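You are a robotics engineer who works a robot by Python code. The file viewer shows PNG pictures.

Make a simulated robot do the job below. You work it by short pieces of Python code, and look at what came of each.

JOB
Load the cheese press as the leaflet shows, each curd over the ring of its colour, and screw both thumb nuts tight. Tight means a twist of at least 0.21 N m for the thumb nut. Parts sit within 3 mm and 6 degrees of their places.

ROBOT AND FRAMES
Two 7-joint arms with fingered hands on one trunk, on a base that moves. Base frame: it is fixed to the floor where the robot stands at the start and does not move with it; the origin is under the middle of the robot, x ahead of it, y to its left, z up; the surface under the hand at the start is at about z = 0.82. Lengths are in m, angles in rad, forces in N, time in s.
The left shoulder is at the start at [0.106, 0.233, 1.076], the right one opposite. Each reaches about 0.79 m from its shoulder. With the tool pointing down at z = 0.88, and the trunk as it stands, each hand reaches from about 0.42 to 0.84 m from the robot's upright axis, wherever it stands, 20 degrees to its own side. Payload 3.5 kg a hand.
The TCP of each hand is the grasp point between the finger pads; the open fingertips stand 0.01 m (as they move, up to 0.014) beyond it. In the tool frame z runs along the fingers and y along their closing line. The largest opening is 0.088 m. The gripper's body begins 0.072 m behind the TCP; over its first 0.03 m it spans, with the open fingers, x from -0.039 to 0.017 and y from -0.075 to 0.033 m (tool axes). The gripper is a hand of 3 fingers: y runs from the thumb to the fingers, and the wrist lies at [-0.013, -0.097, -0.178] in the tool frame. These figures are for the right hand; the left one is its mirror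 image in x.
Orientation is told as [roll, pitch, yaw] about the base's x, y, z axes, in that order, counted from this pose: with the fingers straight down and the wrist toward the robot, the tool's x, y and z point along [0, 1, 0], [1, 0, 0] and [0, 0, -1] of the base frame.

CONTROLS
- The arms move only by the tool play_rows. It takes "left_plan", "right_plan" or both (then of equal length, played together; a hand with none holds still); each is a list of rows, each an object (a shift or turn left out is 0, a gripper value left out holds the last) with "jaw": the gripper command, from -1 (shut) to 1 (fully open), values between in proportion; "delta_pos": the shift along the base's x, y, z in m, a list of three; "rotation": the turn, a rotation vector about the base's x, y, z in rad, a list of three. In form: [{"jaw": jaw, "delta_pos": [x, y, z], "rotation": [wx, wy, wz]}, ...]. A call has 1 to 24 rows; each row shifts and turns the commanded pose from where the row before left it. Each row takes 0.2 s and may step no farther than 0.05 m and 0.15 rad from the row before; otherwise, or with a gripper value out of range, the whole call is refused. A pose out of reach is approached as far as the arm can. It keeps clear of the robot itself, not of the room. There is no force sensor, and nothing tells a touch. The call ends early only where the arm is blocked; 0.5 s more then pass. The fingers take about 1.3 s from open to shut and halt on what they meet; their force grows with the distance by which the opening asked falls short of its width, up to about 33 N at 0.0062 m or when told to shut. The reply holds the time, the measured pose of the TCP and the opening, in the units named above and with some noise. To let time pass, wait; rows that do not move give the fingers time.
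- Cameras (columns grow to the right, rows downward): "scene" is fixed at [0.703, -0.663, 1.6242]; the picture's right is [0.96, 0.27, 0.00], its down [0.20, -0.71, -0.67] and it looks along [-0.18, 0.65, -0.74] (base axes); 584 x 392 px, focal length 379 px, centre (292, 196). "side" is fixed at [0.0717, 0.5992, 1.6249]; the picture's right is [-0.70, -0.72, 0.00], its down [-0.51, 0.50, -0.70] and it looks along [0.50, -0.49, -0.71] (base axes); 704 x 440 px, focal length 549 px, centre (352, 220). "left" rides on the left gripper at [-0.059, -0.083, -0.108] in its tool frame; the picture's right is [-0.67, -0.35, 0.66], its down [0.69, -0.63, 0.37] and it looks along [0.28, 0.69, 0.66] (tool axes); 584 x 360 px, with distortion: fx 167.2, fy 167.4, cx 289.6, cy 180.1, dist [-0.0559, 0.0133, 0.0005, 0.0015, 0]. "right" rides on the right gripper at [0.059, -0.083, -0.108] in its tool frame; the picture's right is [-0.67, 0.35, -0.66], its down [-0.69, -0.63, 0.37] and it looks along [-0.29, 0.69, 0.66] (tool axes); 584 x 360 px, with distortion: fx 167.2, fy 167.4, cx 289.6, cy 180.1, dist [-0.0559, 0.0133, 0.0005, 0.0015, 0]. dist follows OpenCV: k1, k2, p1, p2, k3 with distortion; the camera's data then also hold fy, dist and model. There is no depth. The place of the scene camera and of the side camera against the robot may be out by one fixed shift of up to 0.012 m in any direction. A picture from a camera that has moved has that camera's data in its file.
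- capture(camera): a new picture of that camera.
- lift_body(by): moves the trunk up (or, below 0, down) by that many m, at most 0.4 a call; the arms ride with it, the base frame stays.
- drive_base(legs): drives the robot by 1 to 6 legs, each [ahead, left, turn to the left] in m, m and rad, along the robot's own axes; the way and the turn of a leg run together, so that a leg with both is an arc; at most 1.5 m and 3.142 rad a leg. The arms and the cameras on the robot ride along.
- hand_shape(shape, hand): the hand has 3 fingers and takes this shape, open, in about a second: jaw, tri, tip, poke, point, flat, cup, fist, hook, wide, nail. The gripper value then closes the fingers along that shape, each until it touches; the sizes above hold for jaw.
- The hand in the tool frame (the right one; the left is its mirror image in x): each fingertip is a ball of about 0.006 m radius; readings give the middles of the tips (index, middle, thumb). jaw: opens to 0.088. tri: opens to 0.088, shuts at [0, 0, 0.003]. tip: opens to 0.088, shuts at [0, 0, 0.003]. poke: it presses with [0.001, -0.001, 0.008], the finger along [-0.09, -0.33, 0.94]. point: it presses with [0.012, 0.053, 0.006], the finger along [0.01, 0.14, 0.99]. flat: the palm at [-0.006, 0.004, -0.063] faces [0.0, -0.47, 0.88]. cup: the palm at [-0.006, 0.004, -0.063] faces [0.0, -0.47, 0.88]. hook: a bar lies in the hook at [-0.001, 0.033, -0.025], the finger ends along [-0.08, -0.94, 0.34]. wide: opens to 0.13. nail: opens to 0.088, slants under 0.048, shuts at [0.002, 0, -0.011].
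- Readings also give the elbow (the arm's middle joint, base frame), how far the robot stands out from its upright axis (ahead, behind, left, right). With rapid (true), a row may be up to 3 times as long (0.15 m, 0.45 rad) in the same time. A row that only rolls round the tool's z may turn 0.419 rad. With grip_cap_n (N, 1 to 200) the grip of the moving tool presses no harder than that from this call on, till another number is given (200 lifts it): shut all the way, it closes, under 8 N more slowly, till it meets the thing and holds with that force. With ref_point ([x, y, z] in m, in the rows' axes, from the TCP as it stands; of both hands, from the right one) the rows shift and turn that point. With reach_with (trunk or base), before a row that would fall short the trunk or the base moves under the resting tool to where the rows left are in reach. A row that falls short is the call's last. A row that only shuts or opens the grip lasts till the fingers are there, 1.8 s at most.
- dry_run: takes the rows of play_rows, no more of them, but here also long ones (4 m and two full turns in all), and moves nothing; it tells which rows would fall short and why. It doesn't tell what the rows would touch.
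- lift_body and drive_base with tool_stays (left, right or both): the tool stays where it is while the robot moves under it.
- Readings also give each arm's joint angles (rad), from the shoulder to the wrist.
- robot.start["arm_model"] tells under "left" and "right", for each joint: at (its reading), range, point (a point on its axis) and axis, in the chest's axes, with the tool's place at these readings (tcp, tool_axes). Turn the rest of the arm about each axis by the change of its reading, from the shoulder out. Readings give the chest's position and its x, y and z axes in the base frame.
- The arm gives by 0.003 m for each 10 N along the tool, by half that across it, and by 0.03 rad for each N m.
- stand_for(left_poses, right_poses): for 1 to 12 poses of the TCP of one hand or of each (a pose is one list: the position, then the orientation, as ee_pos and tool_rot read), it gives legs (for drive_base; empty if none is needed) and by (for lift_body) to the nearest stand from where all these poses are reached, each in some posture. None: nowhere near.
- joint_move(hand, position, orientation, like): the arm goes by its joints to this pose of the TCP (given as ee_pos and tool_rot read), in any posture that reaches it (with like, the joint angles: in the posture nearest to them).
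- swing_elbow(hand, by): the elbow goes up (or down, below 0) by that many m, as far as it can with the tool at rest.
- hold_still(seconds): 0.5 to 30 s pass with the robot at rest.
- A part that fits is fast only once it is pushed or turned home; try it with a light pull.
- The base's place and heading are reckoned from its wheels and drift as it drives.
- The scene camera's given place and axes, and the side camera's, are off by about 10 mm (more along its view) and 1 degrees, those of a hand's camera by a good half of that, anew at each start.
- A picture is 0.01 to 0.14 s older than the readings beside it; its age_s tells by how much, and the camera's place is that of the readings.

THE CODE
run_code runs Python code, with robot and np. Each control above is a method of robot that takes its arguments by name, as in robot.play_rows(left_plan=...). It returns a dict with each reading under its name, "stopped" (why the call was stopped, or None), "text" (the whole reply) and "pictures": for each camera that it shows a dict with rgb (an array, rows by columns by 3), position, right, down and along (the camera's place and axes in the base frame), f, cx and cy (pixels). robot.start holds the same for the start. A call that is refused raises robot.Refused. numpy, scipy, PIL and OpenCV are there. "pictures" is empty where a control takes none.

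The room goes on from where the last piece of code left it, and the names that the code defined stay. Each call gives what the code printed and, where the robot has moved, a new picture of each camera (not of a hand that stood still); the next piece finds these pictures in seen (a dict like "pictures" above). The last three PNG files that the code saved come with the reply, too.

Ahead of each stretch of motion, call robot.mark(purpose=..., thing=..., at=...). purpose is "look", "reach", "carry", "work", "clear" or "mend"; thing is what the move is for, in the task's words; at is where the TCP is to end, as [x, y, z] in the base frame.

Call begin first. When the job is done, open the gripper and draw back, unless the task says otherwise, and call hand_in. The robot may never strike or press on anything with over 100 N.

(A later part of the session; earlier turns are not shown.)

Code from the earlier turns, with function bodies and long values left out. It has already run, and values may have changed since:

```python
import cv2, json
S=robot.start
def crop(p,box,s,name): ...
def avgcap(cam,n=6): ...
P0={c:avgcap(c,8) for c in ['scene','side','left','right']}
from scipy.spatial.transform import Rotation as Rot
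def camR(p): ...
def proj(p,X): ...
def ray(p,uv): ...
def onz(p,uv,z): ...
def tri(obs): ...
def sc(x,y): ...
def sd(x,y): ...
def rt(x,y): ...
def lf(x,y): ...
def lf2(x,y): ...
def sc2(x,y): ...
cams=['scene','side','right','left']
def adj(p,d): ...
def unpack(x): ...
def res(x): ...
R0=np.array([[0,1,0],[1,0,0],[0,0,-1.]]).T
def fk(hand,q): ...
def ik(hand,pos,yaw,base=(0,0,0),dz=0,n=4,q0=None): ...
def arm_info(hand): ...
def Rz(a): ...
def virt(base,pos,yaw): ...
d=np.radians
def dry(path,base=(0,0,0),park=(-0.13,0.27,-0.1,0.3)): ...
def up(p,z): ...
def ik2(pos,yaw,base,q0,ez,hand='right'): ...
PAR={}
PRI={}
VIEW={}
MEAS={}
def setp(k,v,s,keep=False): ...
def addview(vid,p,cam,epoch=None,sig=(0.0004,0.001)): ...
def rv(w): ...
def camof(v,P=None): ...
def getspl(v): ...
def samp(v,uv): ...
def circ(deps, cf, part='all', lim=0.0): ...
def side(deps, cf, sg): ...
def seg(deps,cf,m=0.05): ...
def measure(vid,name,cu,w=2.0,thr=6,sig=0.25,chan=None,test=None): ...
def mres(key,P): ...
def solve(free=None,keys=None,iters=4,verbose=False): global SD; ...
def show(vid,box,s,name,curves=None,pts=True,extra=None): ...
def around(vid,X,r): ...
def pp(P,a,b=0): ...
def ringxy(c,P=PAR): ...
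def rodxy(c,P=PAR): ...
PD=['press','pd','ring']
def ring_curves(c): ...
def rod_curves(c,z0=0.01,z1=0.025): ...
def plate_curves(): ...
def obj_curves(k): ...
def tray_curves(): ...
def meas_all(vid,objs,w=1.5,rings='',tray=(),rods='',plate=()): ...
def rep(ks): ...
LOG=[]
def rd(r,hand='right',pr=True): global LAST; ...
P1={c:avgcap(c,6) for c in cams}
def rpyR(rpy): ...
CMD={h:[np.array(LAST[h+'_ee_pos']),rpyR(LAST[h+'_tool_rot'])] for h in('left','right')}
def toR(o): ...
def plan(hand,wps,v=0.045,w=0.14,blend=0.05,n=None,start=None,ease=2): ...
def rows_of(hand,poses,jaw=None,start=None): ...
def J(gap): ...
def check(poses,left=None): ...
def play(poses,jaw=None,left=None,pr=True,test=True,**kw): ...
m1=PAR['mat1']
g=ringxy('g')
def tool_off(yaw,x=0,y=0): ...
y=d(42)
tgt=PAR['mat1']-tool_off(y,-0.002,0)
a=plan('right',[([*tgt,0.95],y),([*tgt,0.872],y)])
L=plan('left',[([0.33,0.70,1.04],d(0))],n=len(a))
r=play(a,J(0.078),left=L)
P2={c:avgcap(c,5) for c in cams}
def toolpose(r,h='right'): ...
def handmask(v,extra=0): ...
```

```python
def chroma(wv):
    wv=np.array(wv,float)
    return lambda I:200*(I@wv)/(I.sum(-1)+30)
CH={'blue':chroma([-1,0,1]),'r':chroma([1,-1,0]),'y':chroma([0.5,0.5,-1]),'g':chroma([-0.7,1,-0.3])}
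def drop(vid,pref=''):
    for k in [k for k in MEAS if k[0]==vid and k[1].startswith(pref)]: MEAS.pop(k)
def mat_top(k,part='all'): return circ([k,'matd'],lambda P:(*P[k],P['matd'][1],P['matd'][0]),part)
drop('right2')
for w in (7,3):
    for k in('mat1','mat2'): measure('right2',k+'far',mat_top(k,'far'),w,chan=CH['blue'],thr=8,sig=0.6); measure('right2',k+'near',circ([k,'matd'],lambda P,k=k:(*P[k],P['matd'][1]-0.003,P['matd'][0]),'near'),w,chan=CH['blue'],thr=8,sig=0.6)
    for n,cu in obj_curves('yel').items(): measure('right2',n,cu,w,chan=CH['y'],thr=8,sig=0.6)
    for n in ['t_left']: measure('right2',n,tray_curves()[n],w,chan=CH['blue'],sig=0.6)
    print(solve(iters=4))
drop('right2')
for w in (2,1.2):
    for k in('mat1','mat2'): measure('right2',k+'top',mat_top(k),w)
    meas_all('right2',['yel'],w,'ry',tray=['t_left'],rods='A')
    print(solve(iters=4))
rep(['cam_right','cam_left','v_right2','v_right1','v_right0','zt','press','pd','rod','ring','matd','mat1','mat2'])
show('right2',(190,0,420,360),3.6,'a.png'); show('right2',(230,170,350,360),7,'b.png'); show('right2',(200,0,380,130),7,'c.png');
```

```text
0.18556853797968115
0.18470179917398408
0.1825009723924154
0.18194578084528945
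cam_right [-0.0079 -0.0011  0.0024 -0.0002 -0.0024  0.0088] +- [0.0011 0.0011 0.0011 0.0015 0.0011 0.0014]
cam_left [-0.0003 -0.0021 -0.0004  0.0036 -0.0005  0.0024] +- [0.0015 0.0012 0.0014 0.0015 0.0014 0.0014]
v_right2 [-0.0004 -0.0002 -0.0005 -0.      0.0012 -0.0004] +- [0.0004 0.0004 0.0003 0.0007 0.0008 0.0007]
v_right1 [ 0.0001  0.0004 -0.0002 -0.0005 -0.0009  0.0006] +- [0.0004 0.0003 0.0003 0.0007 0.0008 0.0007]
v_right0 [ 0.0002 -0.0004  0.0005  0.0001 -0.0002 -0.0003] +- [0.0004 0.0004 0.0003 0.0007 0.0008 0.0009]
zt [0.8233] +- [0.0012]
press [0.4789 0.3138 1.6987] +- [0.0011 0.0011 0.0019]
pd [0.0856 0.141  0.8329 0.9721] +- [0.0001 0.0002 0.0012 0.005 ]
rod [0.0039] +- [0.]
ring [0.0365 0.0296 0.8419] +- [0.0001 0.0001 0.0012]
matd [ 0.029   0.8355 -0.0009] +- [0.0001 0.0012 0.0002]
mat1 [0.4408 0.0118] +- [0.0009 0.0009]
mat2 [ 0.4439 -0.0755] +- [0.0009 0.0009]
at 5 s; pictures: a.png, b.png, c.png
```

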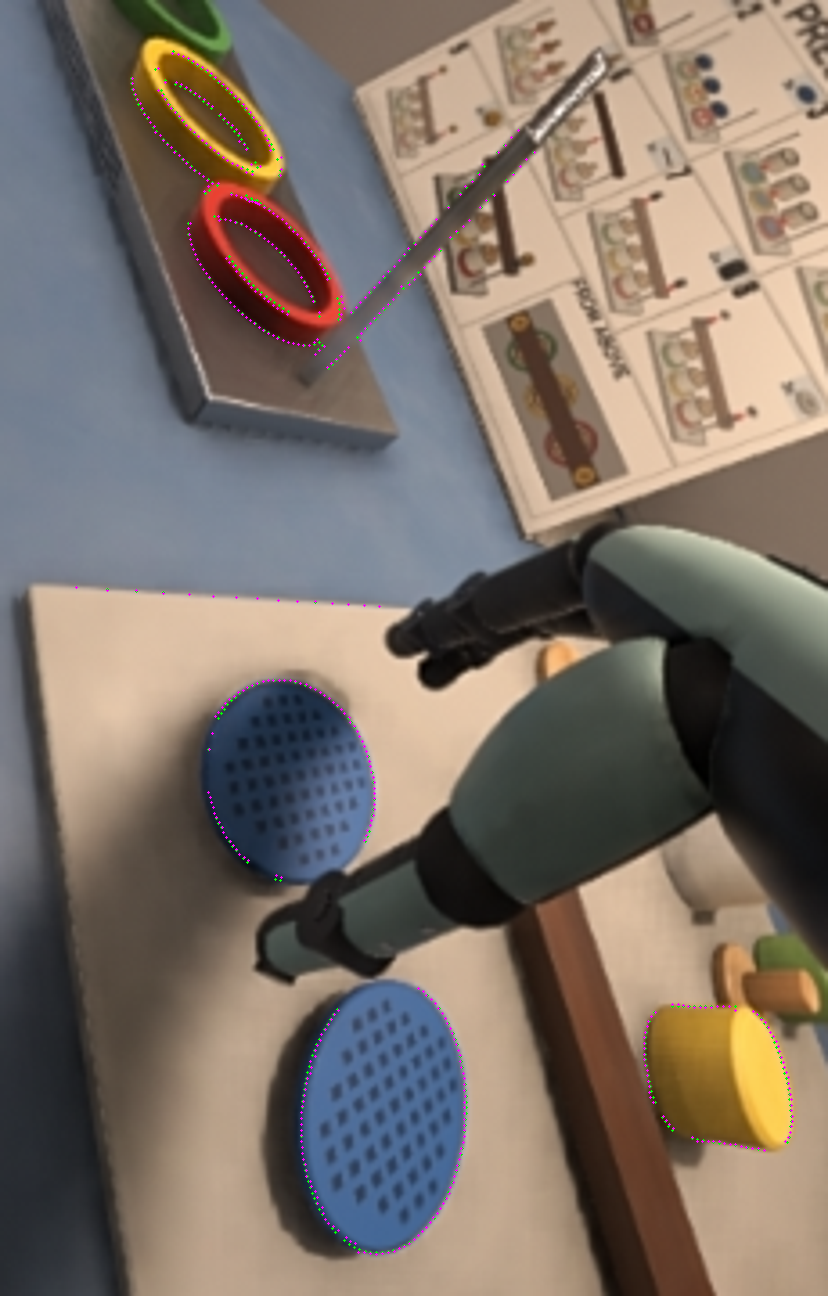

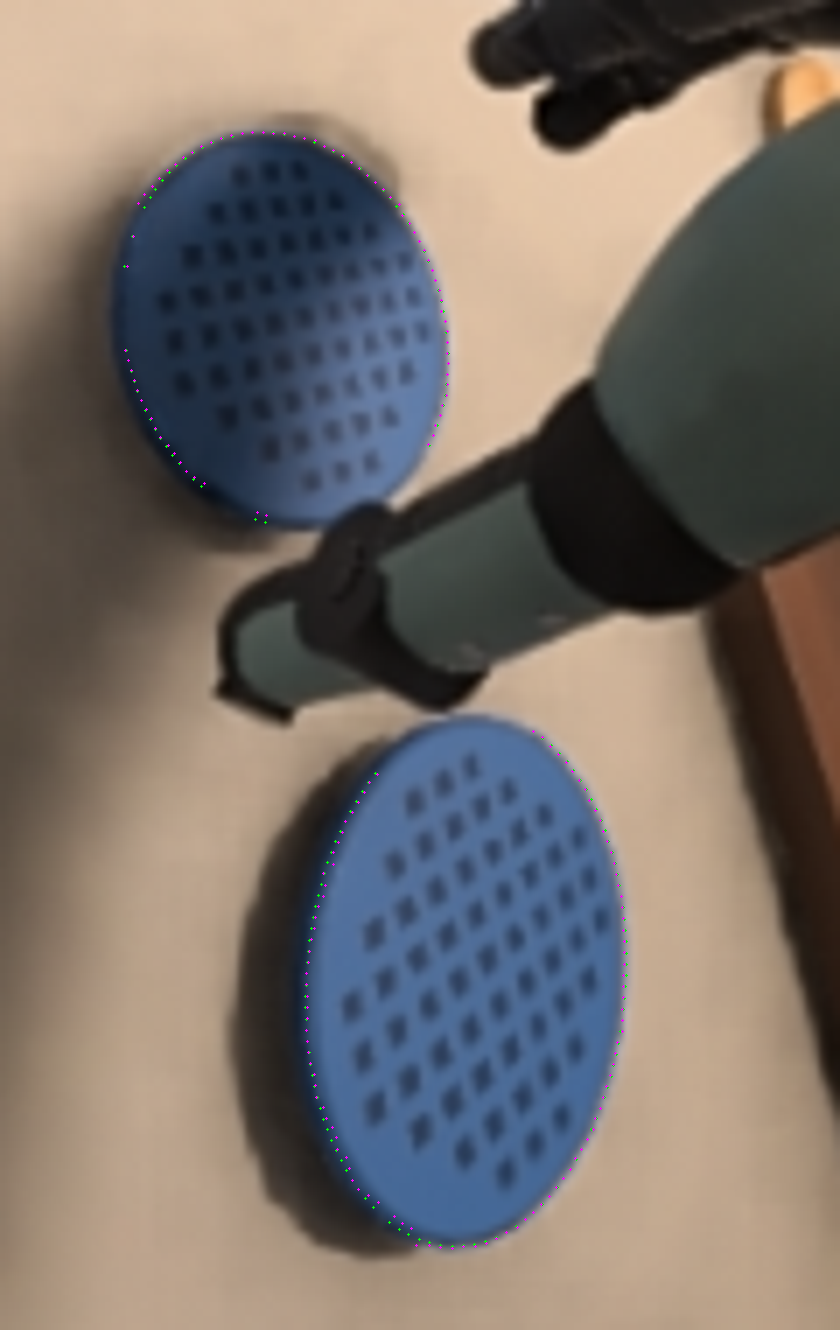

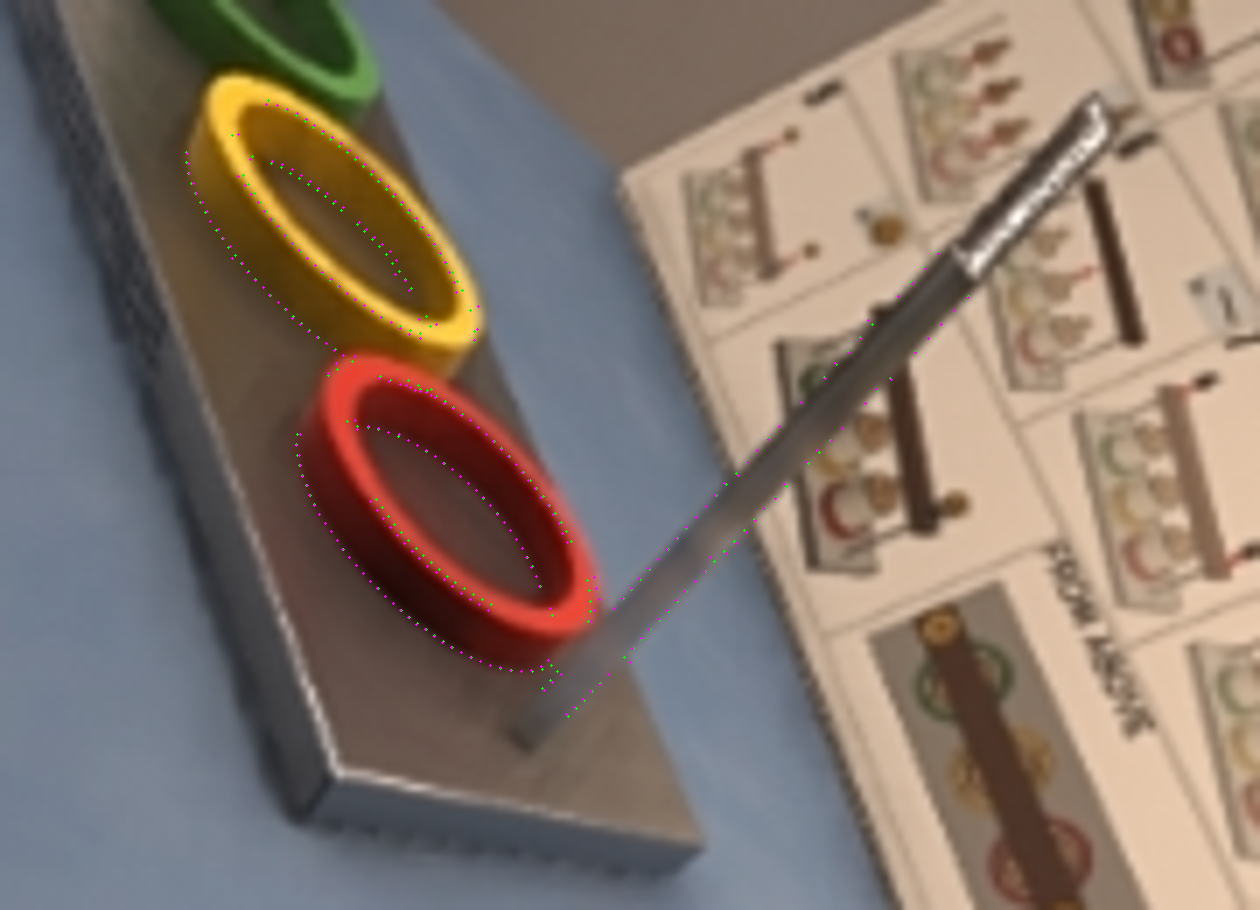

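```python
def measure(vid,name,cu,w=2.0,thr=6,sig=0.25,chan=None,test=None,pol=0):
    v=VIEW[vid]; q=camof(v); t=cu['ts'](v); MEAS.pop((vid,name),None)
    if len(t)==0: return 0
    X=cu['fn'](PAR,t,q['position'])
    keep=((X-q['position'])@q['R'][:,2]/np.linalg.norm(X-q['position'],axis=1))>0.38
    t=t[keep]; X=X[keep]
    if len(t)==0: return 0
    uv=proj(q,X); tg=proj(q,cu['fn'](PAR,t+1e-4,q['position']))-uv
    tg/=np.linalg.norm(tg,axis=1)[:,None]; n=np.stack([tg[:,1],-tg[:,0]],1)
    s=np.arange(-w-0.5,w+0.501,0.125); I=samp(v,uv[:,None]+n[:,None]*s[None,:,None])
    if chan is not None: I=chan(I)[...,None]
    g=np.linalg.norm(I[:,8:]-I[:,:-8],axis=2) if pol==0 else pol*(I[:,8:]-I[:,:-8]).mean(2)
    ss=s[4:-4]
    k=np.argmax(g*(1-0.25*(ss/w)**2),1); i=np.arange(len(t))
    for it in range(4):
        k=np.clip(k,1,len(ss)-2); k=k+(g[i,k+1]>g[i,k]).astype(int)-(g[i,k-1]>g[i,k]).astype(int)
    ok=(k>0)&(k<len(ss)-1); k=np.clip(k,1,len(ss)-2)
    a,b,c=g[i,k-1],g[i,k],g[i,k+1]; off=ss[k]+0.125*np.clip(0.5*(a-c)/np.minimum(a-2*b+c,-1e-9),-1,1)
    H,W=v['img'].shape[:2]; m=uv+n*off[:,None]
    ok&=(b>thr)&(m[:,0]>3)&(m[:,0]<W-3)&(m[:,1]>3)&(m[:,1]<H-3)
    if 'mask' in v: ok&=~v['mask'][np.clip(m[:,1].astype(int),0,H-1),np.clip(m[:,0].astype(int),0,W-1)]
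    if test is not None: ok&=test(samp(v,m-1.5*n),samp(v,m+1.5*n))
    if ok.sum()==0: return 0
    MEAS[(vid,name)]=dict(cu=cu,t=t[ok],uv=m[ok],n=n[ok],sig=sig*max(1,np.sqrt(ok.sum()/8.)),s0=sig)
    return int(ok.sum())
lin=lambda wv:(lambda I:I@np.array(wv,float))
LC={'r':lin([1,-0.5,-0.5]),'y':lin([0.5,0.5,-1]),'g':lin([-0.6,1.2,-0.6]),'blue':lin([-1,0,1]),'lum':lin([.33,.34,.33])}
def meas_ring(vid,c,w,sig=0.25,inner=True):
    for n in ring_curves(c): MEAS.pop((vid,n),None)
    measure(vid,'Ro'+c,circ(PD,lambda P:(*ringxy(c,P),P['ring'][2],P['ring'][0]),'far'),w,chan=LC[c],pol=1,thr=8,sig=sig)
    if inner: measure(vid,'Ri'+c,circ(PD,lambda P:(*ringxy(c,P),P['ring'][2],P['ring'][1]),'near'),w,chan=LC[c],pol=-1,thr=8,sig=sig)
PAR['ring'][2]=0.8445
drop('left2'); drop('side2')
for vid,rs,sg in [('scene0','ryg',0.4),('left0','ryg',0.4),('side1','ryg',0.3),('right1','ry',0.3),('left1','ryg',0.4),('right2','ryg',0.25),('left2','yg',0.4)]:
    for c in rs: meas_ring(vid,c,2.5,sg)
print(solve())
for vid,rs,sg in [('scene0','ryg',0.4),('left0','ryg',0.4),('side1','ryg',0.3),('right1','ry',0.3),('left1','ryg',0.4),('right2','ryg',0.25),('left2','yg',0.4)]:
    for c in rs: meas_ring(vid,c,1.5,sg)
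meas_all('side2',[],1.2,'',rods='AB',plate=['pl_back']); meas_all('left2',[],1.2,'',rods='B'); meas_all('right2',[],1.2,'',rods='A',plate=['pl_front','pl_A'])
print(solve())
rep(['cam_right','cam_left','v_right2','v_right1','v_right0','v_left2','zt','press','pd','rod','ring','matd','mat1','mat2'])
def tipsW(r):
    t,R=toolpose(r); return t+np.array(r['right_fingertips'])@R.T
show('right2',(240,150,350,290),8,'b.png',extra=tipsW(LOG[1])); show('right2',(200,0,380,130),7,'c.png',extra=np.array([[*rodxy('A'),PAR['pd'][3]],[*rodxy('A'),PAR['pd'][2]]]));
show('side2',(400,160,540,270),8,'a.png',extra=tipsW(LOG[1]));
```

```text
0.14954096615009432
0.14904190977897575
cam_right [-0.0077 -0.0001  0.0036 -0.0016 -0.0031  0.0083] +- [0.0011 0.0011 0.0011 0.0015 0.0011 0.0014]
cam_left [ 0.0017 -0.0033 -0.0002  0.0033  0.0023  0.0028] +- [0.0015 0.0012 0.0014 0.0015 0.0015 0.0015]
v_right2 [-0.0005 -0.0001  0.     -0.0013  0.0005 -0.0003] +- [0.0004 0.0004 0.0003 0.0007 0.0008 0.0007]
v_right1 [ 0.0004  0.0001 -0.0002  0.0002 -0.0008  0.0004] +- [0.0004 0.0004 0.0003 0.0007 0.0008 0.0007]
v_right0 [ 0.0001 -0.0002  0.0001  0.0008 -0.0003 -0.0003] +- [0.0004 0.0004 0.0003 0.0007 0.0008 0.0009]
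v_left2 [-0.0003 -0.     -0.0002  0.0009  0.0007 -0.0006] +- [0.0004 0.0004 0.0004 0.0009 0.0009 0.0009]
zt [0.8239] +- [0.0012]
press [0.4788 0.3112 1.6997] +- [0.0011 0.0011 0.002 ]
pd [0.0852 0.1401 0.8309 0.9712] +- [0.0001 0.0002 0.0012 0.005 ]
rod [0.0038] +- [0.]
ring [0.0357 0.0297 0.8451] +- [0.0001 0.0001 0.0012]
matd [ 0.0289  0.8359 -0.0013] +- [0.0001 0.0012 0.0002]
mat1 [0.4411 0.0106] +- [0.0009 0.001 ]
mat2 [ 0.4442 -0.0761] +- [0.0009 0.0009]
at 5 s; pictures: b.png, c.png, a.png
```

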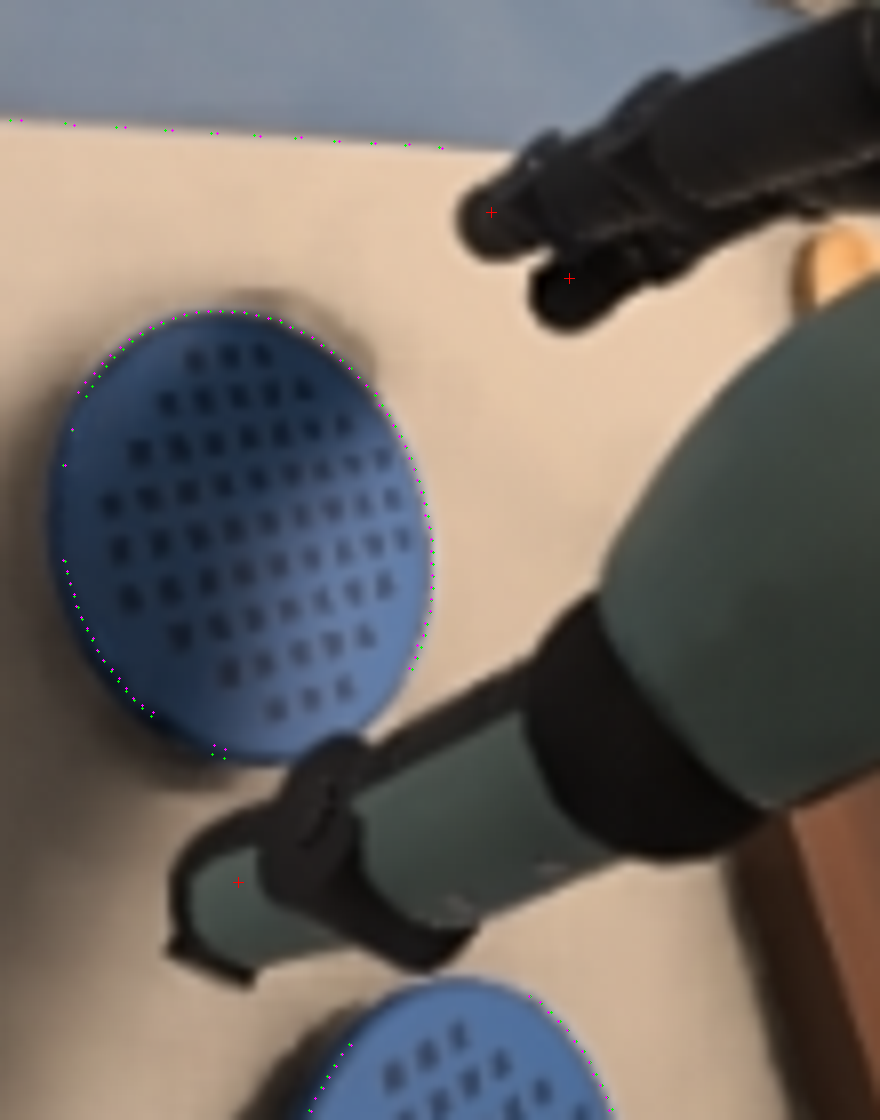

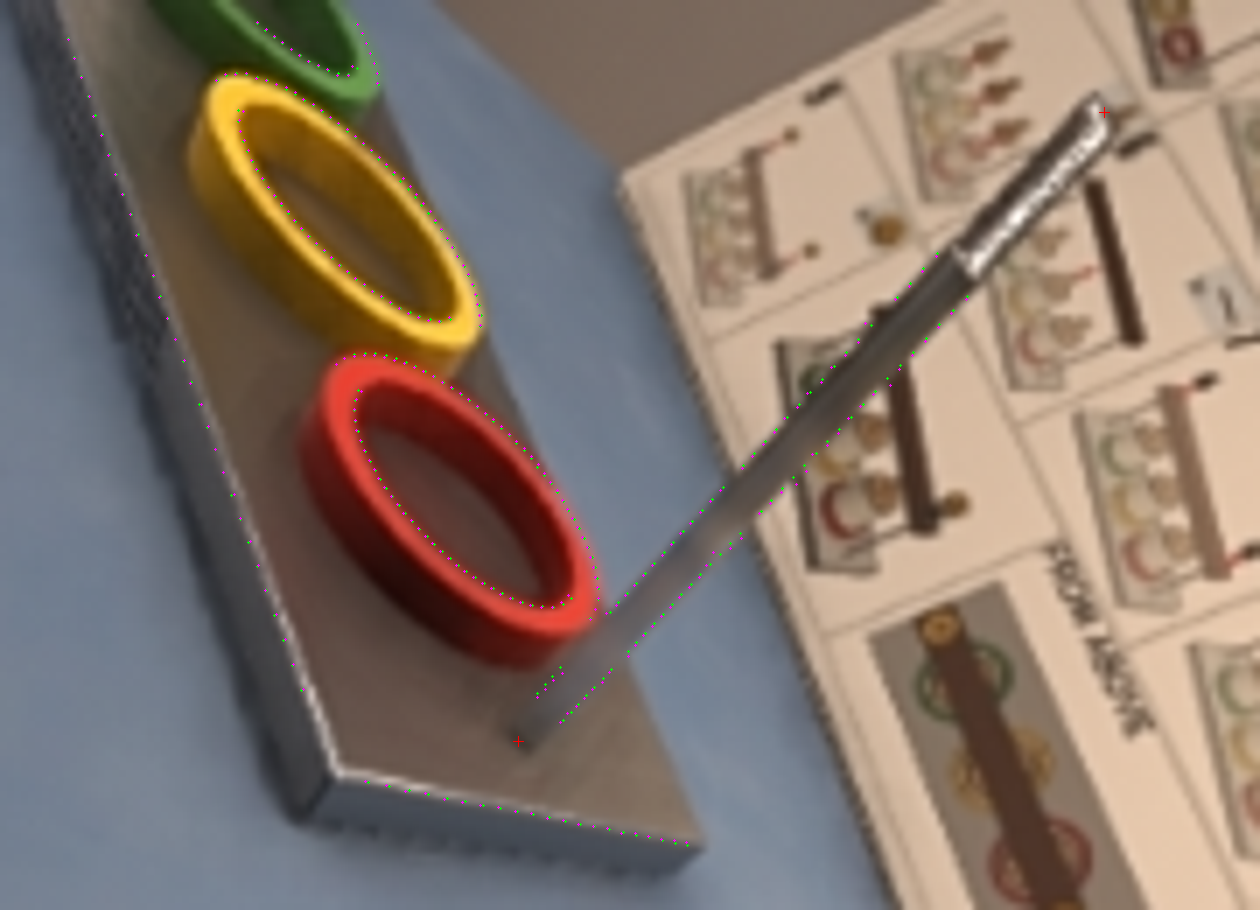

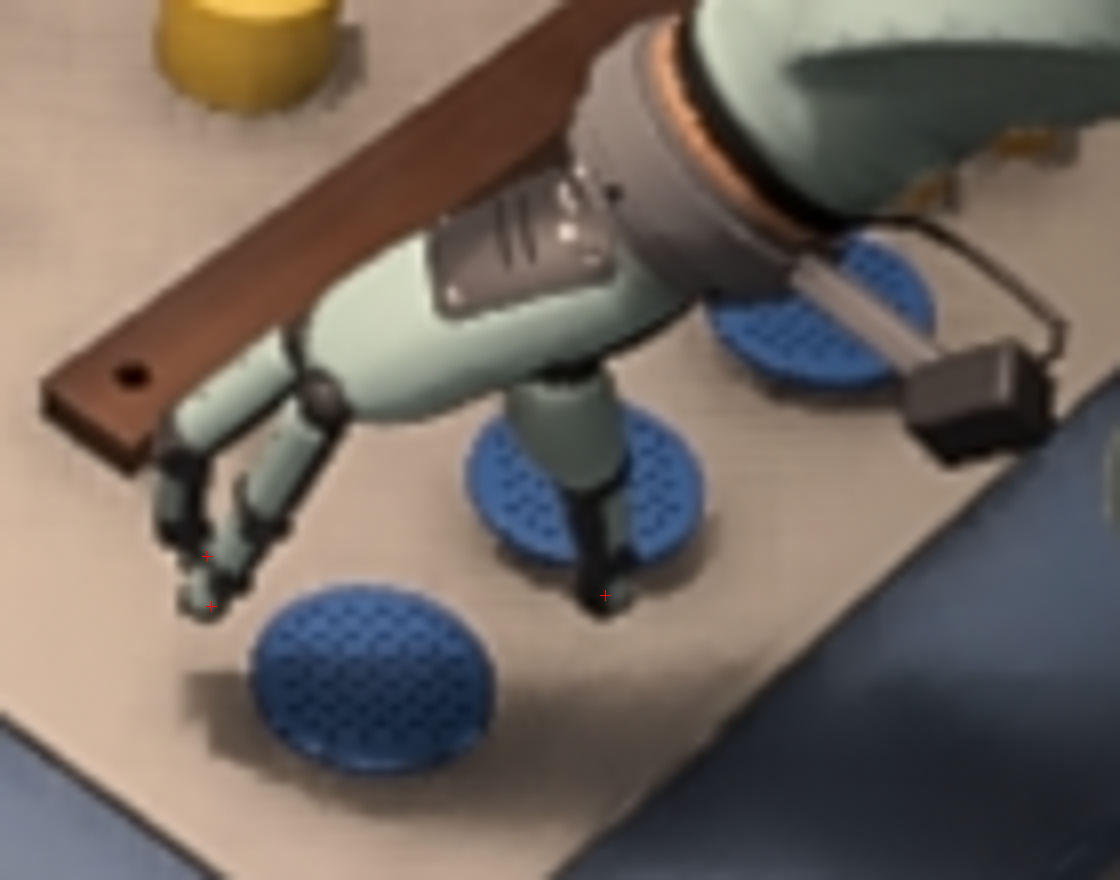

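```python
HE=[]
def he_add(r,p,h='right'):
    t,R=toolpose(r,h); o=R.T@(p['position']-t); Rc=R.T@camR(p)
    if h=='left':
        M=np.diag([-1,1,1.]); o=M@o; Rc=M@Rc@M
    HE.append((o,Rc))
for r_,PP in [(S,P0),(LOG[0],P1),(LOG[1],P2)]:
    for h in('right','left'): he_add(r_,PP[h],h)
def he():
    o=np.mean([x[0] for x in HE],0); n=np.array([0.059,-0.083,-0.108])
    return np.clip(o,n-0.0005,n+0.0005),Rot.from_matrix(np.array([x[1] for x in HE])).mean().as_matrix()
print(he())
def tcp_of(p):
    o,Rc=he(); R=camR(p)@Rc.T; return p['position']-R@o,R
def sync(p=None,pr=True):
    if p is None: p=robot.capture(camera='right')['pictures']['right']
    t,R=tcp_of(p); Rr=R@R0.T
    if pr: print('   cam-tcp',t,'rpy',Rot.from_matrix(Rr).as_euler('xyz'),'| minus cmd mm',((t-CMD['right'][0])*1000).round(2),Rot.from_matrix(Rr@CMD['right'][1].T).as_rotvec())
    CMD['right']=[t,Rr]; return t,Rr
sync(P2['right'])
y=d(42); tgt=PAR['mat1']-tool_off(y,-0.0015,0)
a=plan('right',[([*tgt,0.8385],y)],v=0.015,ease=1)
r=play(a,J(0.068))
p=avgcap('right',3); he_add(r,p); sync(p)
l=robot.capture(camera='left')['pictures']['left']; print(l['position'],l['right'],P2['left']['position'],P2['left']['right'],r['left_ee_pos'],r['left_tool_rot'],r['chest position'])
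handmask(addview('right3',p,'right'))
measure('right3','mat1top',mat_top('mat1'),2); 
show('right3',(240,150,370,290),8,'a.png',extra=CMD['right'][0]+np.array(r['right_fingertips'])@(CMD['right'][1]@R0).T);
```

```text
(array([ 0.0585, -0.083 , -0.1085]), array([[-0.6697, -0.6854, -0.2858],
       [ 0.3487, -0.63  ,  0.6939],
       [-0.6557,  0.3651,  0.6609]]))
   cam-tcp [0.4381 0.0066 0.8716] rpy [-0.0058 -0.0004  0.7346] | minus cmd mm [-0.22 -1.55 -0.42] [-0.004  -0.0042  0.0016]
t 6.5 stop None pos [0.4395 0.0135 0.8396] rot [ 0.002 -0.002  0.735] gap 0.0693 
   tips [[0.0053, 0.0401, 0.0037], [-0.009, 0.0401, 0.0029], [0.0, -0.0407, 0.0025]] q [0.614, 1.45, -0.471, 2.501, -2.485, 1.243, -2.775]
   err mm [-0.6099  1.7599  1.1   ] rot [ 0.0028 -0.0001  0.002 ]
   cam-tcp [0.4403 0.0129 0.839 ] rpy [ 0.0025 -0.0017  0.7355] | minus cmd mm [0.19 1.16 0.47] [0.003  0.0004 0.0025]
[0.2454 0.6414 1.1495] [-0.3484 -0.6713 -0.6542] [0.2453 0.641  1.1491] [-0.3483 -0.6711 -0.6544] [0.3281, 0.6992, 1.0396] [-0.002, -0.002, -0.002] [0.0452, 0.1577, 1.0647]
at 7 s; pictures: scene, right, side, a.png
```

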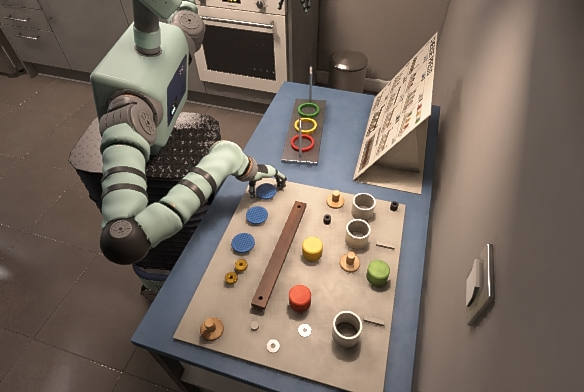

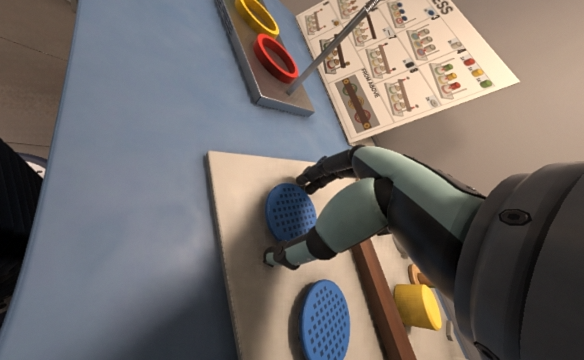

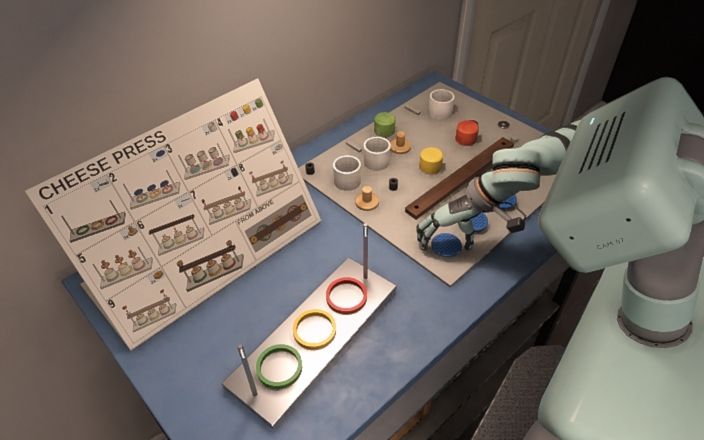

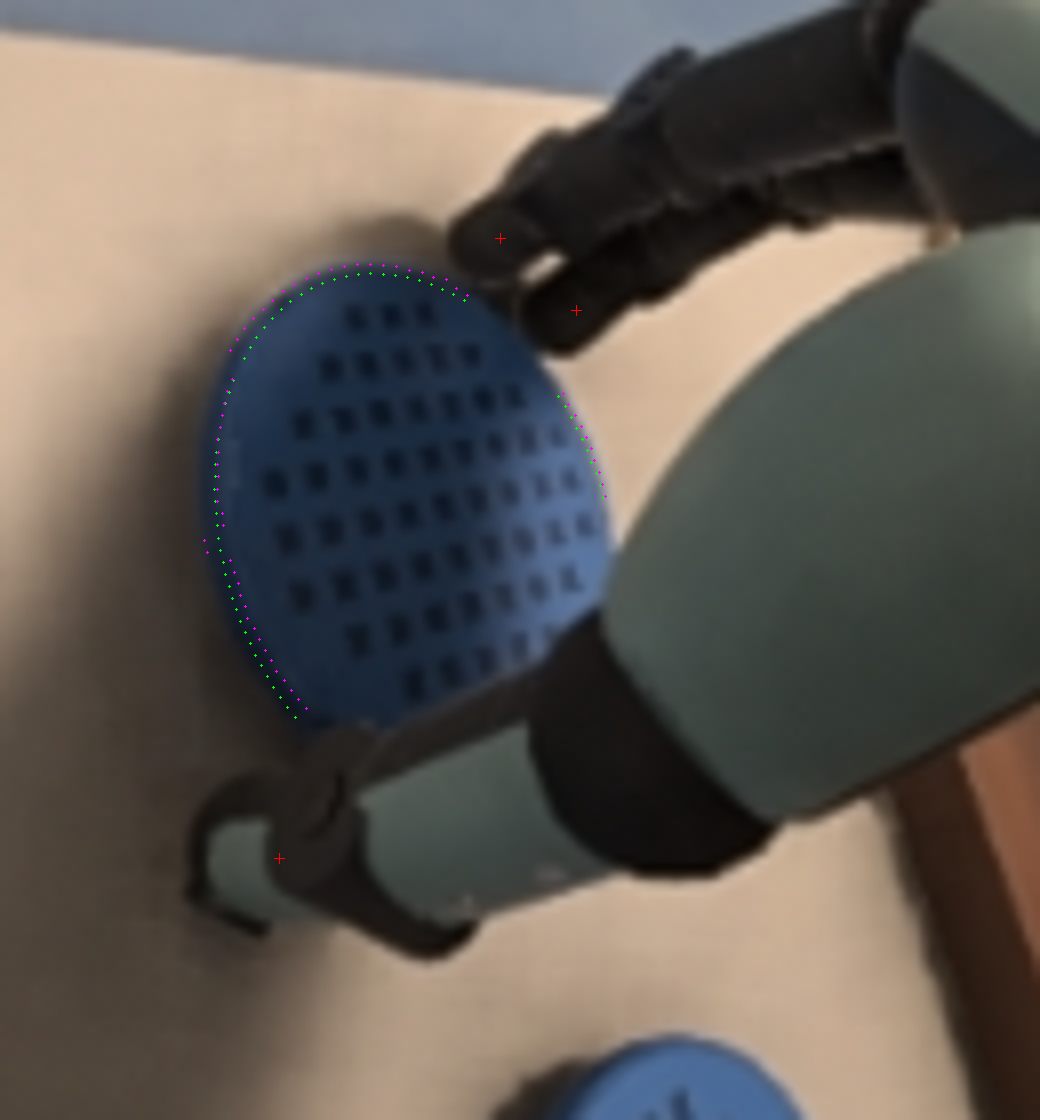

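```python
for w in (2.5,1.3):
    for k in('mat1','mat2'): measure('right3',k+'top',mat_top(k),w,chan=LC['blue'],pol=1,thr=5)
    meas_all('right3',['yel'],w,'',tray=['t_left'],rods='A',plate=['pl_front','pl_A'])
    for c in 'ry': meas_ring('right3',c,w)
    for k in PRI:
        if k.startswith('v_'): PRI[k]=(np.zeros(6),np.array([0.0008]*3+[0.0015]*3))
    print(solve())
rep(['cam_right','cam_left','v_right3','v_right2','v_right1','v_right0','v_left2','zt','press','pd','rod','ring','matd','mat1','mat2'])
for vid,r_ in [('right0',S),('right1',LOG[0]),('right2',LOG[1]),('right3',LOG[2])]:
    t,R=tcp_of(VIEW[vid]); t2,R2=toolpose(r_); print(vid,'reading - camtcp',((t2-t)*1000).round(2),Rot.from_matrix(R2@R.T).as_rotvec())
show('right3',(240,150,370,290),8,'a.png',extra=CMD['right'][0]+np.array(r['right_fingertips'])@(CMD['right'][1]@R0).T);
show('right3',(190,0,450,360),3.3,'b.png');
```

```text
0.14772721495512567
0.14707348121483424
cam_right [-0.0075  0.0011  0.0025 -0.0014 -0.0036  0.0078] +- [0.0012 0.0013 0.0013 0.0018 0.0013 0.0018]
cam_left [ 0.0017 -0.0024 -0.0016  0.0028  0.0016  0.0021] +- [0.0017 0.0016 0.0017 0.002  0.0017 0.0019]
v_right3 [-0.0009 -0.0009 -0.     -0.0004  0.0011 -0.0008] +- [0.0005 0.0005 0.0005 0.0009 0.001  0.0009]
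v_right2 [-0.0005  0.0003 -0.0004 -0.0015  0.0003 -0.0002] +- [0.0005 0.0005 0.0005 0.0008 0.001  0.0009]
v_right1 [ 0.0011  0.0003 -0.0003 -0.     -0.0016  0.0007] +- [0.0006 0.0006 0.0005 0.0009 0.0011 0.0009]
v_right0 [ 0.0002 -0.0003  0.0003  0.0012 -0.0007 -0.    ] +- [0.0007 0.0007 0.0005 0.001  0.001  0.0013]
v_left2 [-0.0005 -0.     -0.0003  0.0013  0.0006 -0.0007] +- [0.0007 0.0007 0.0007 0.0012 0.0013 0.0013]
zt [0.8237] +- [0.0013]
press [0.4782 0.3109 1.7011] +- [0.0014 0.0013 0.0024]
pd [0.0854 0.1405 0.8305 0.9713] +- [0.0002 0.0003 0.0013 0.005 ]
rod [0.0038] +- [0.]
ring [0.0358 0.0298 0.8447] +- [0.0001 0.0001 0.0013]
matd [ 0.029   0.8355 -0.0015] +- [0.0001 0.0012 0.0002]
mat1 [0.4406 0.0097] +- [0.0012 0.0012]
mat2 [ 0.4438 -0.0773] +- [0.0012 0.0012]
right0 reading - camtcp [-1.7   0.24  0.03] [-0.0004 -0.     -0.0003]
right1 reading - camtcp [0.34 0.92 1.05] [ 0.0025 -0.001   0.001 ]
right2 reading - camtcp [-0.72  1.57 -1.66] [-0.001   0.0024  0.0005]
right3 reading - camtcp [-0.8   0.6   0.63] [-0.0002 -0.0006 -0.0005]
at 7 s; pictures: a.png, b.png
```

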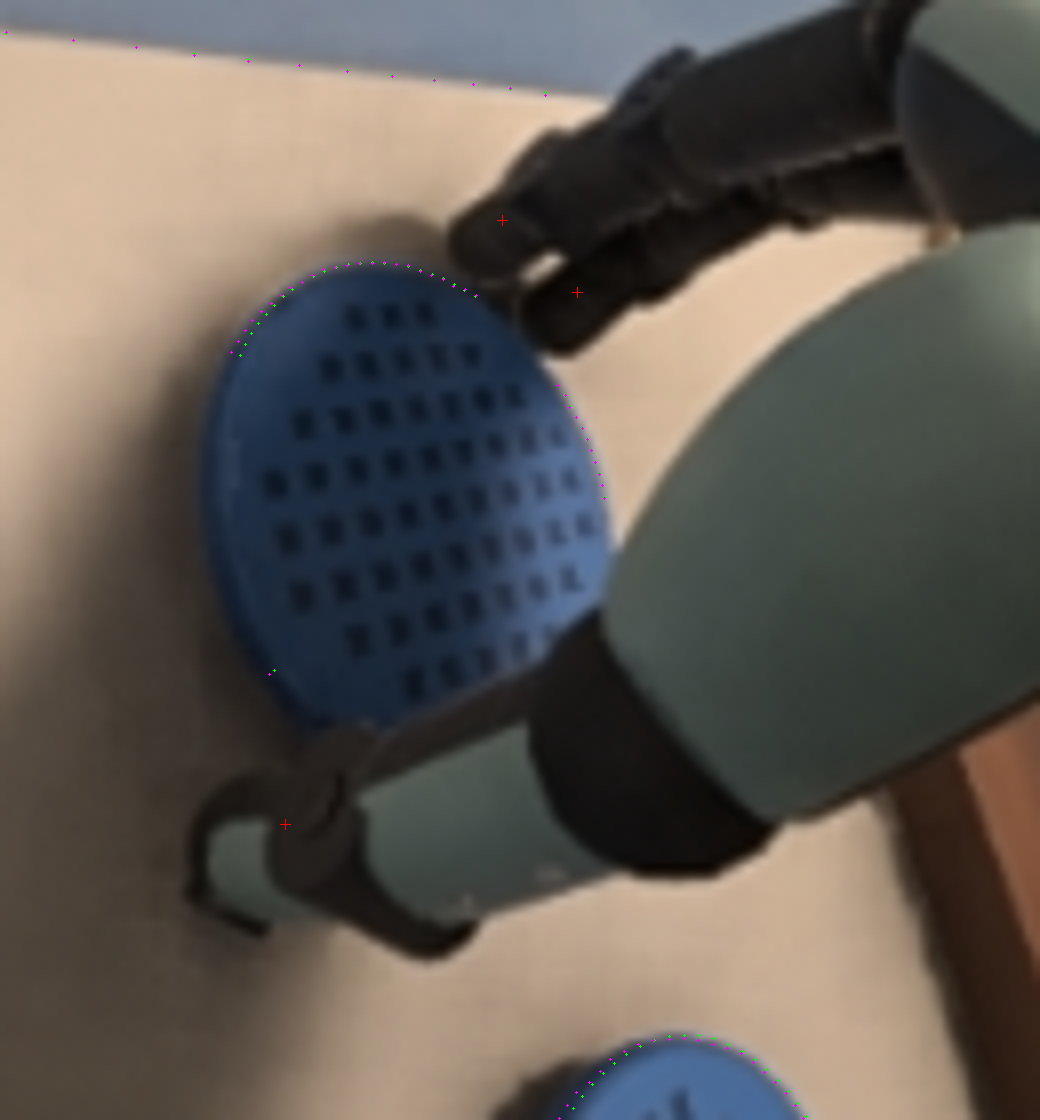

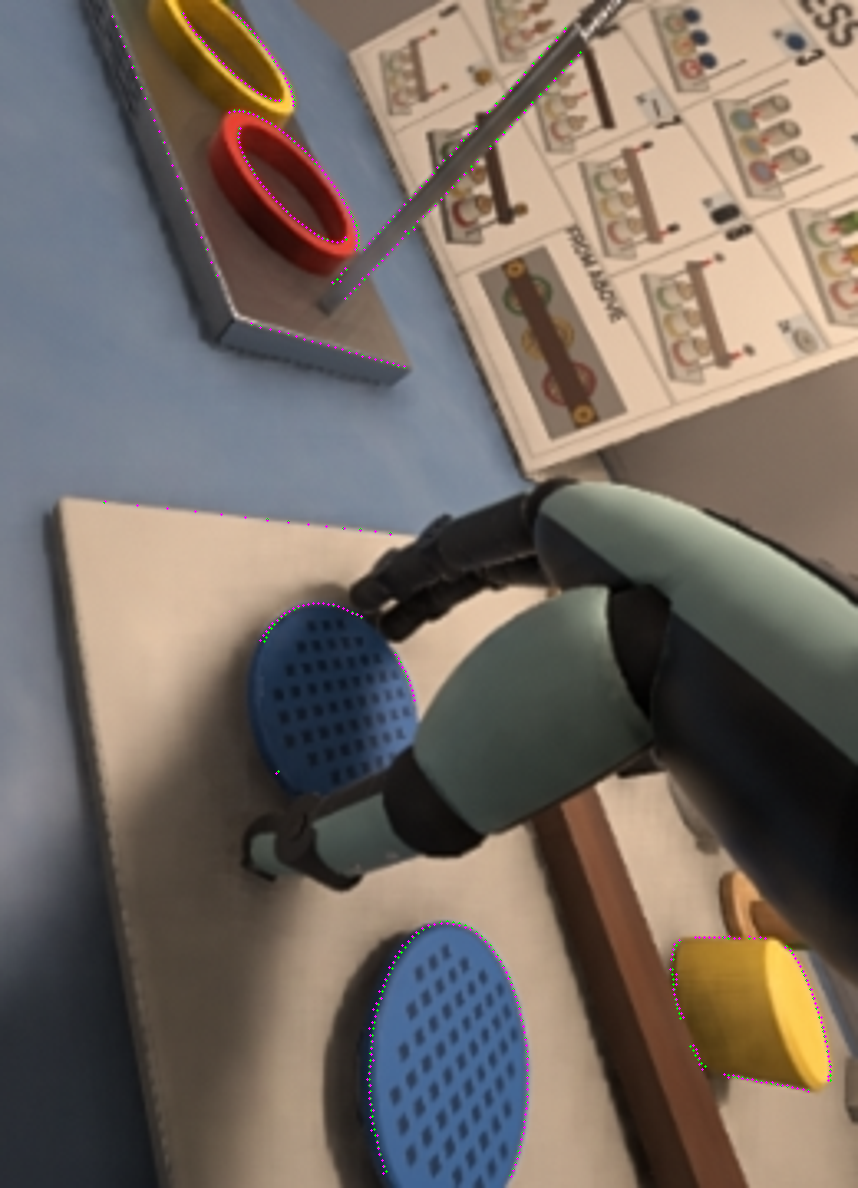

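```python
setp('ball',[0.0055],0.001)
def view_tool(v,P=None):
    # true tool pose that belongs to a hand view
    P=PAR if P is None else P
    if isinstance(v,str): v=VIEW[v]
    o,Rc=HEF; R=v['R0']@Rc.T; pos=v['position']; e=P['v_'+v['id']]
    R=rv(e[3:])@R; pos=pos+e[:3]; t=pos-R@o
    if v['epoch']:
        b=P[v['epoch']]; Rb=rv([0,0,b[2]]); t=Rb@t+[b[0],b[1],0]; R=Rb@R
    return t,R
HEF=he()
def ball(vid,tip,a0,a1):
    v=VIEW[vid]
    def fn(P,t,cp):
        q=camof(v,P); T,R=view_tool(v,P); c=T+R@np.array(tip); z=c-q['position']; z/=np.linalg.norm(z)
        x=q['R'][:,0]-z*(z@q['R'][:,0]); x/=np.linalg.norm(x); y=np.cross(z,x)
        return c+P['ball'][0]*(np.cos(t)[:,None]*x-np.sin(t)[:,None]*y)
    return dict(deps=['ball'],fn=fn,ts=lambda v:np.radians(np.linspace(a0,a1,12)))
for w in (2.0,1.2):
  for vid,r_ in [('right0',S),('right1',LOG[0]),('right2',LOG[1])]:
    VIEW[vid].pop('mask',None)
    measure(vid,'b0',ball(vid,r_['right_fingertips'][0],135,280),w,chan=LC['lum'],pol=-1,sig=0.5)
    measure(vid,'b1',ball(vid,r_['right_fingertips'][1],165,300),w,chan=LC['lum'],pol=-1,sig=0.5)
  print([ (k,mres(k,PAR).round(1)) for k in MEAS if k[1] in('b0','b1') and k[0]=='right2'])
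  print(solve())
rep(['ball','cam_right','v_right3','v_right2','zt','press','pd','ring','matd','mat1','mat2'])
print(view_tool('right3')[0])
show('right2',(290,160,335,200),20,'a.png'); show('right0',(290,160,335,200),20,'b.png');
```

```text
[(('right2', 'b0'), array([-0.5, -0.2,  0.3,  0.7,  0.9,  1.1,  1.2,  1.3,  1.3,  1.3,  1.1,  1.1])), (('right2', 'b1'), array([0.5, 1.5, 1.6, 1.8, 1.2, 0.7, 0.5]))]
0.14733035772452752
[(('right2', 'b0'), array([ 0.4,  0.3, -0. , -0.3, -0.4, -0.6, -0.7, -0.7, -0.6, -0.4, -0.3, -0.2])), (('right2', 'b1'), array([0.6, 0.4, 0.5, 0.7, 0.5, 0.7, 0.5, 0.6, 0.6, 0.6, 0.4, 0.4]))]
0.14649852577289166
ball [0.0054] +- [0.0002]
cam_right [-0.0057 -0.0008  0.0014 -0.0013 -0.0036  0.0078] +- [0.0004 0.0004 0.0012 0.0018 0.0013 0.0017]
v_right3 [-0.0008 -0.0011 -0.0003 -0.0004  0.0013 -0.0009] +- [0.0005 0.0005 0.0005 0.0009 0.001  0.0009]
v_right2 [-0.0004  0.0001 -0.0007 -0.0016  0.0005 -0.0003] +- [0.0005 0.0005 0.0005 0.0008 0.001  0.0009]
zt [0.8259] +- [0.0008]
press [0.4789 0.3119 1.7011] +- [0.0012 0.0007 0.0024]
pd [0.0855 0.1406 0.8327 0.9713] +- [0.0002 0.0003 0.0008 0.005 ]
ring [0.0359 0.0298 0.8469] +- [0.0001 0.0001 0.0008]
matd [ 0.029   0.8377 -0.0015] +- [0.0001 0.0008 0.0002]
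mat1 [0.4414 0.0105] +- [0.001  0.0005]
mat2 [ 0.4445 -0.0766] +- [0.001  0.0006]
[0.4394 0.0117 0.8385]
at 7 s; pictures: a.png, b.png
```

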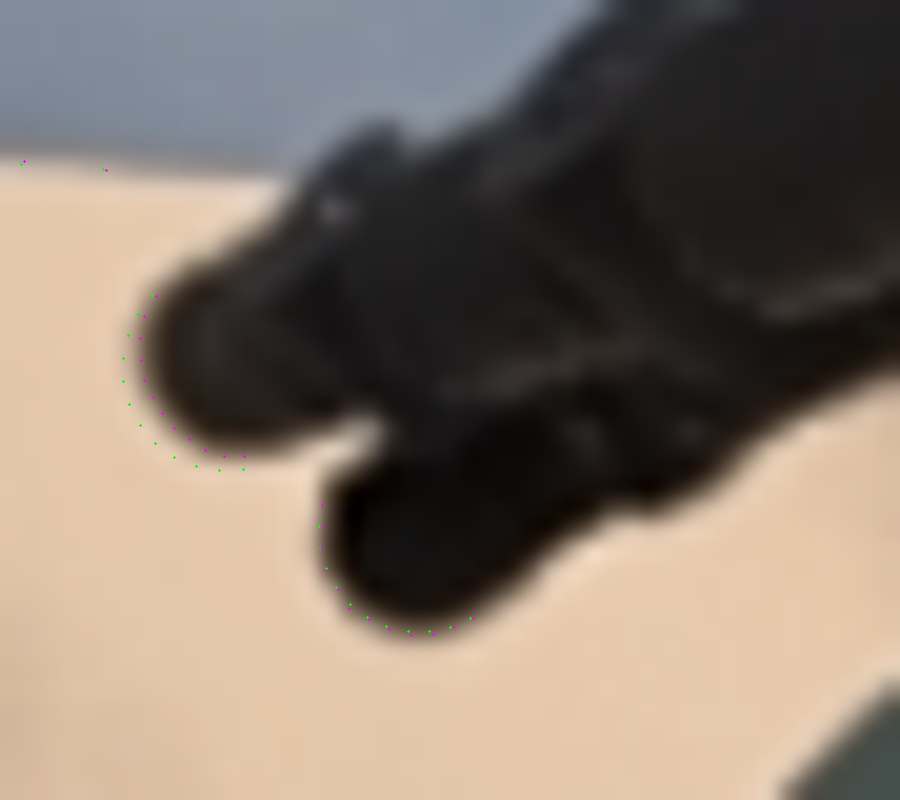

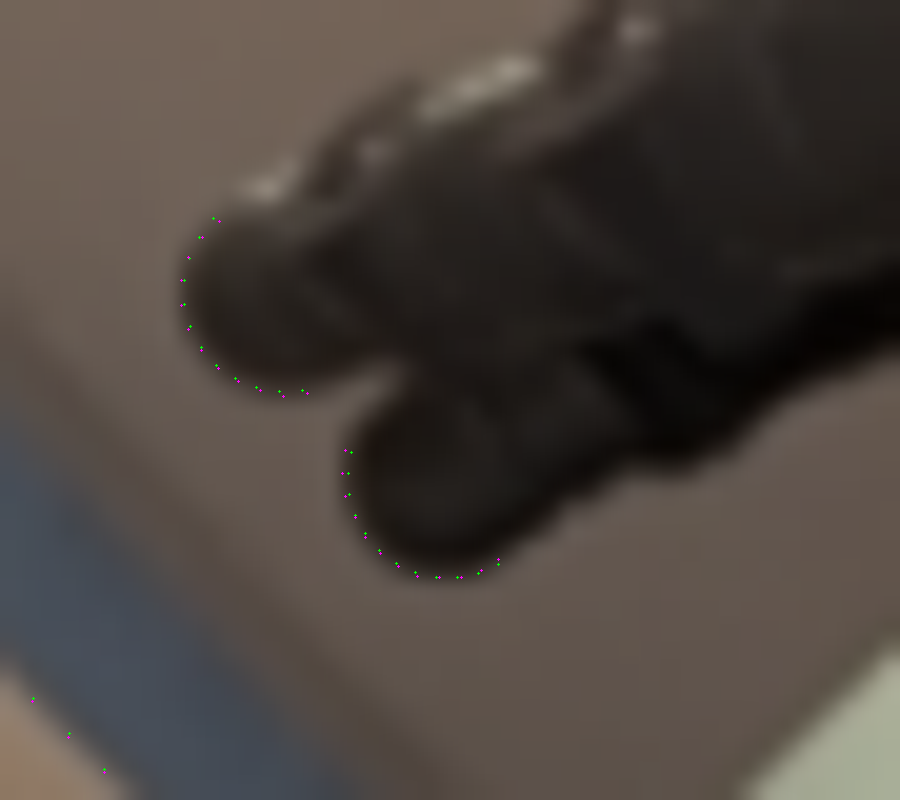

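```python
def est(vid):
    t,R=view_tool(vid); return t,R@R0.T
CMD['right']=[est('right3')[0],Rz(d(42))]
def grip(j,cap=None,n=1):
    kw={} if cap is None else {'grip_cap_n':cap}
    return rd(robot.play_rows(right_plan=[{'jaw':float(j)}]*n,**kw))
r=grip(-1,8)
def snap(vid,n=3,cam='right',mask=True):
    p=avgcap(cam,n); v=addview(vid,p,cam,sig=(0.0008,0.0015))
    if cam=='right':
        v['reading']=LAST; v['cmd']=[CMD['right'][0].copy(),CMD['right'][1].copy()]
        if mask: handmask(v)
    return v
v=snap('right4'); print(tcp_of(v)[0])
show('right4',(240,150,370,290),8,'a.png',[mat_top('mat1')]);
```

```text
t 7.8 stop None pos [0.4395 0.0137 0.8392] rot [ 0.002 -0.002  0.735] gap 0.0536 
   tips [[0.0058, 0.0313, 0.0045], [-0.0094, 0.0319, 0.0028], [0.0004, -0.0345, 0.003]] q [0.614, 1.449, -0.471, 2.501, -2.487, 1.243, -2.775]
[0.4403 0.0131 0.8386]
at 8 s; pictures: scene, right, side, a.png
```

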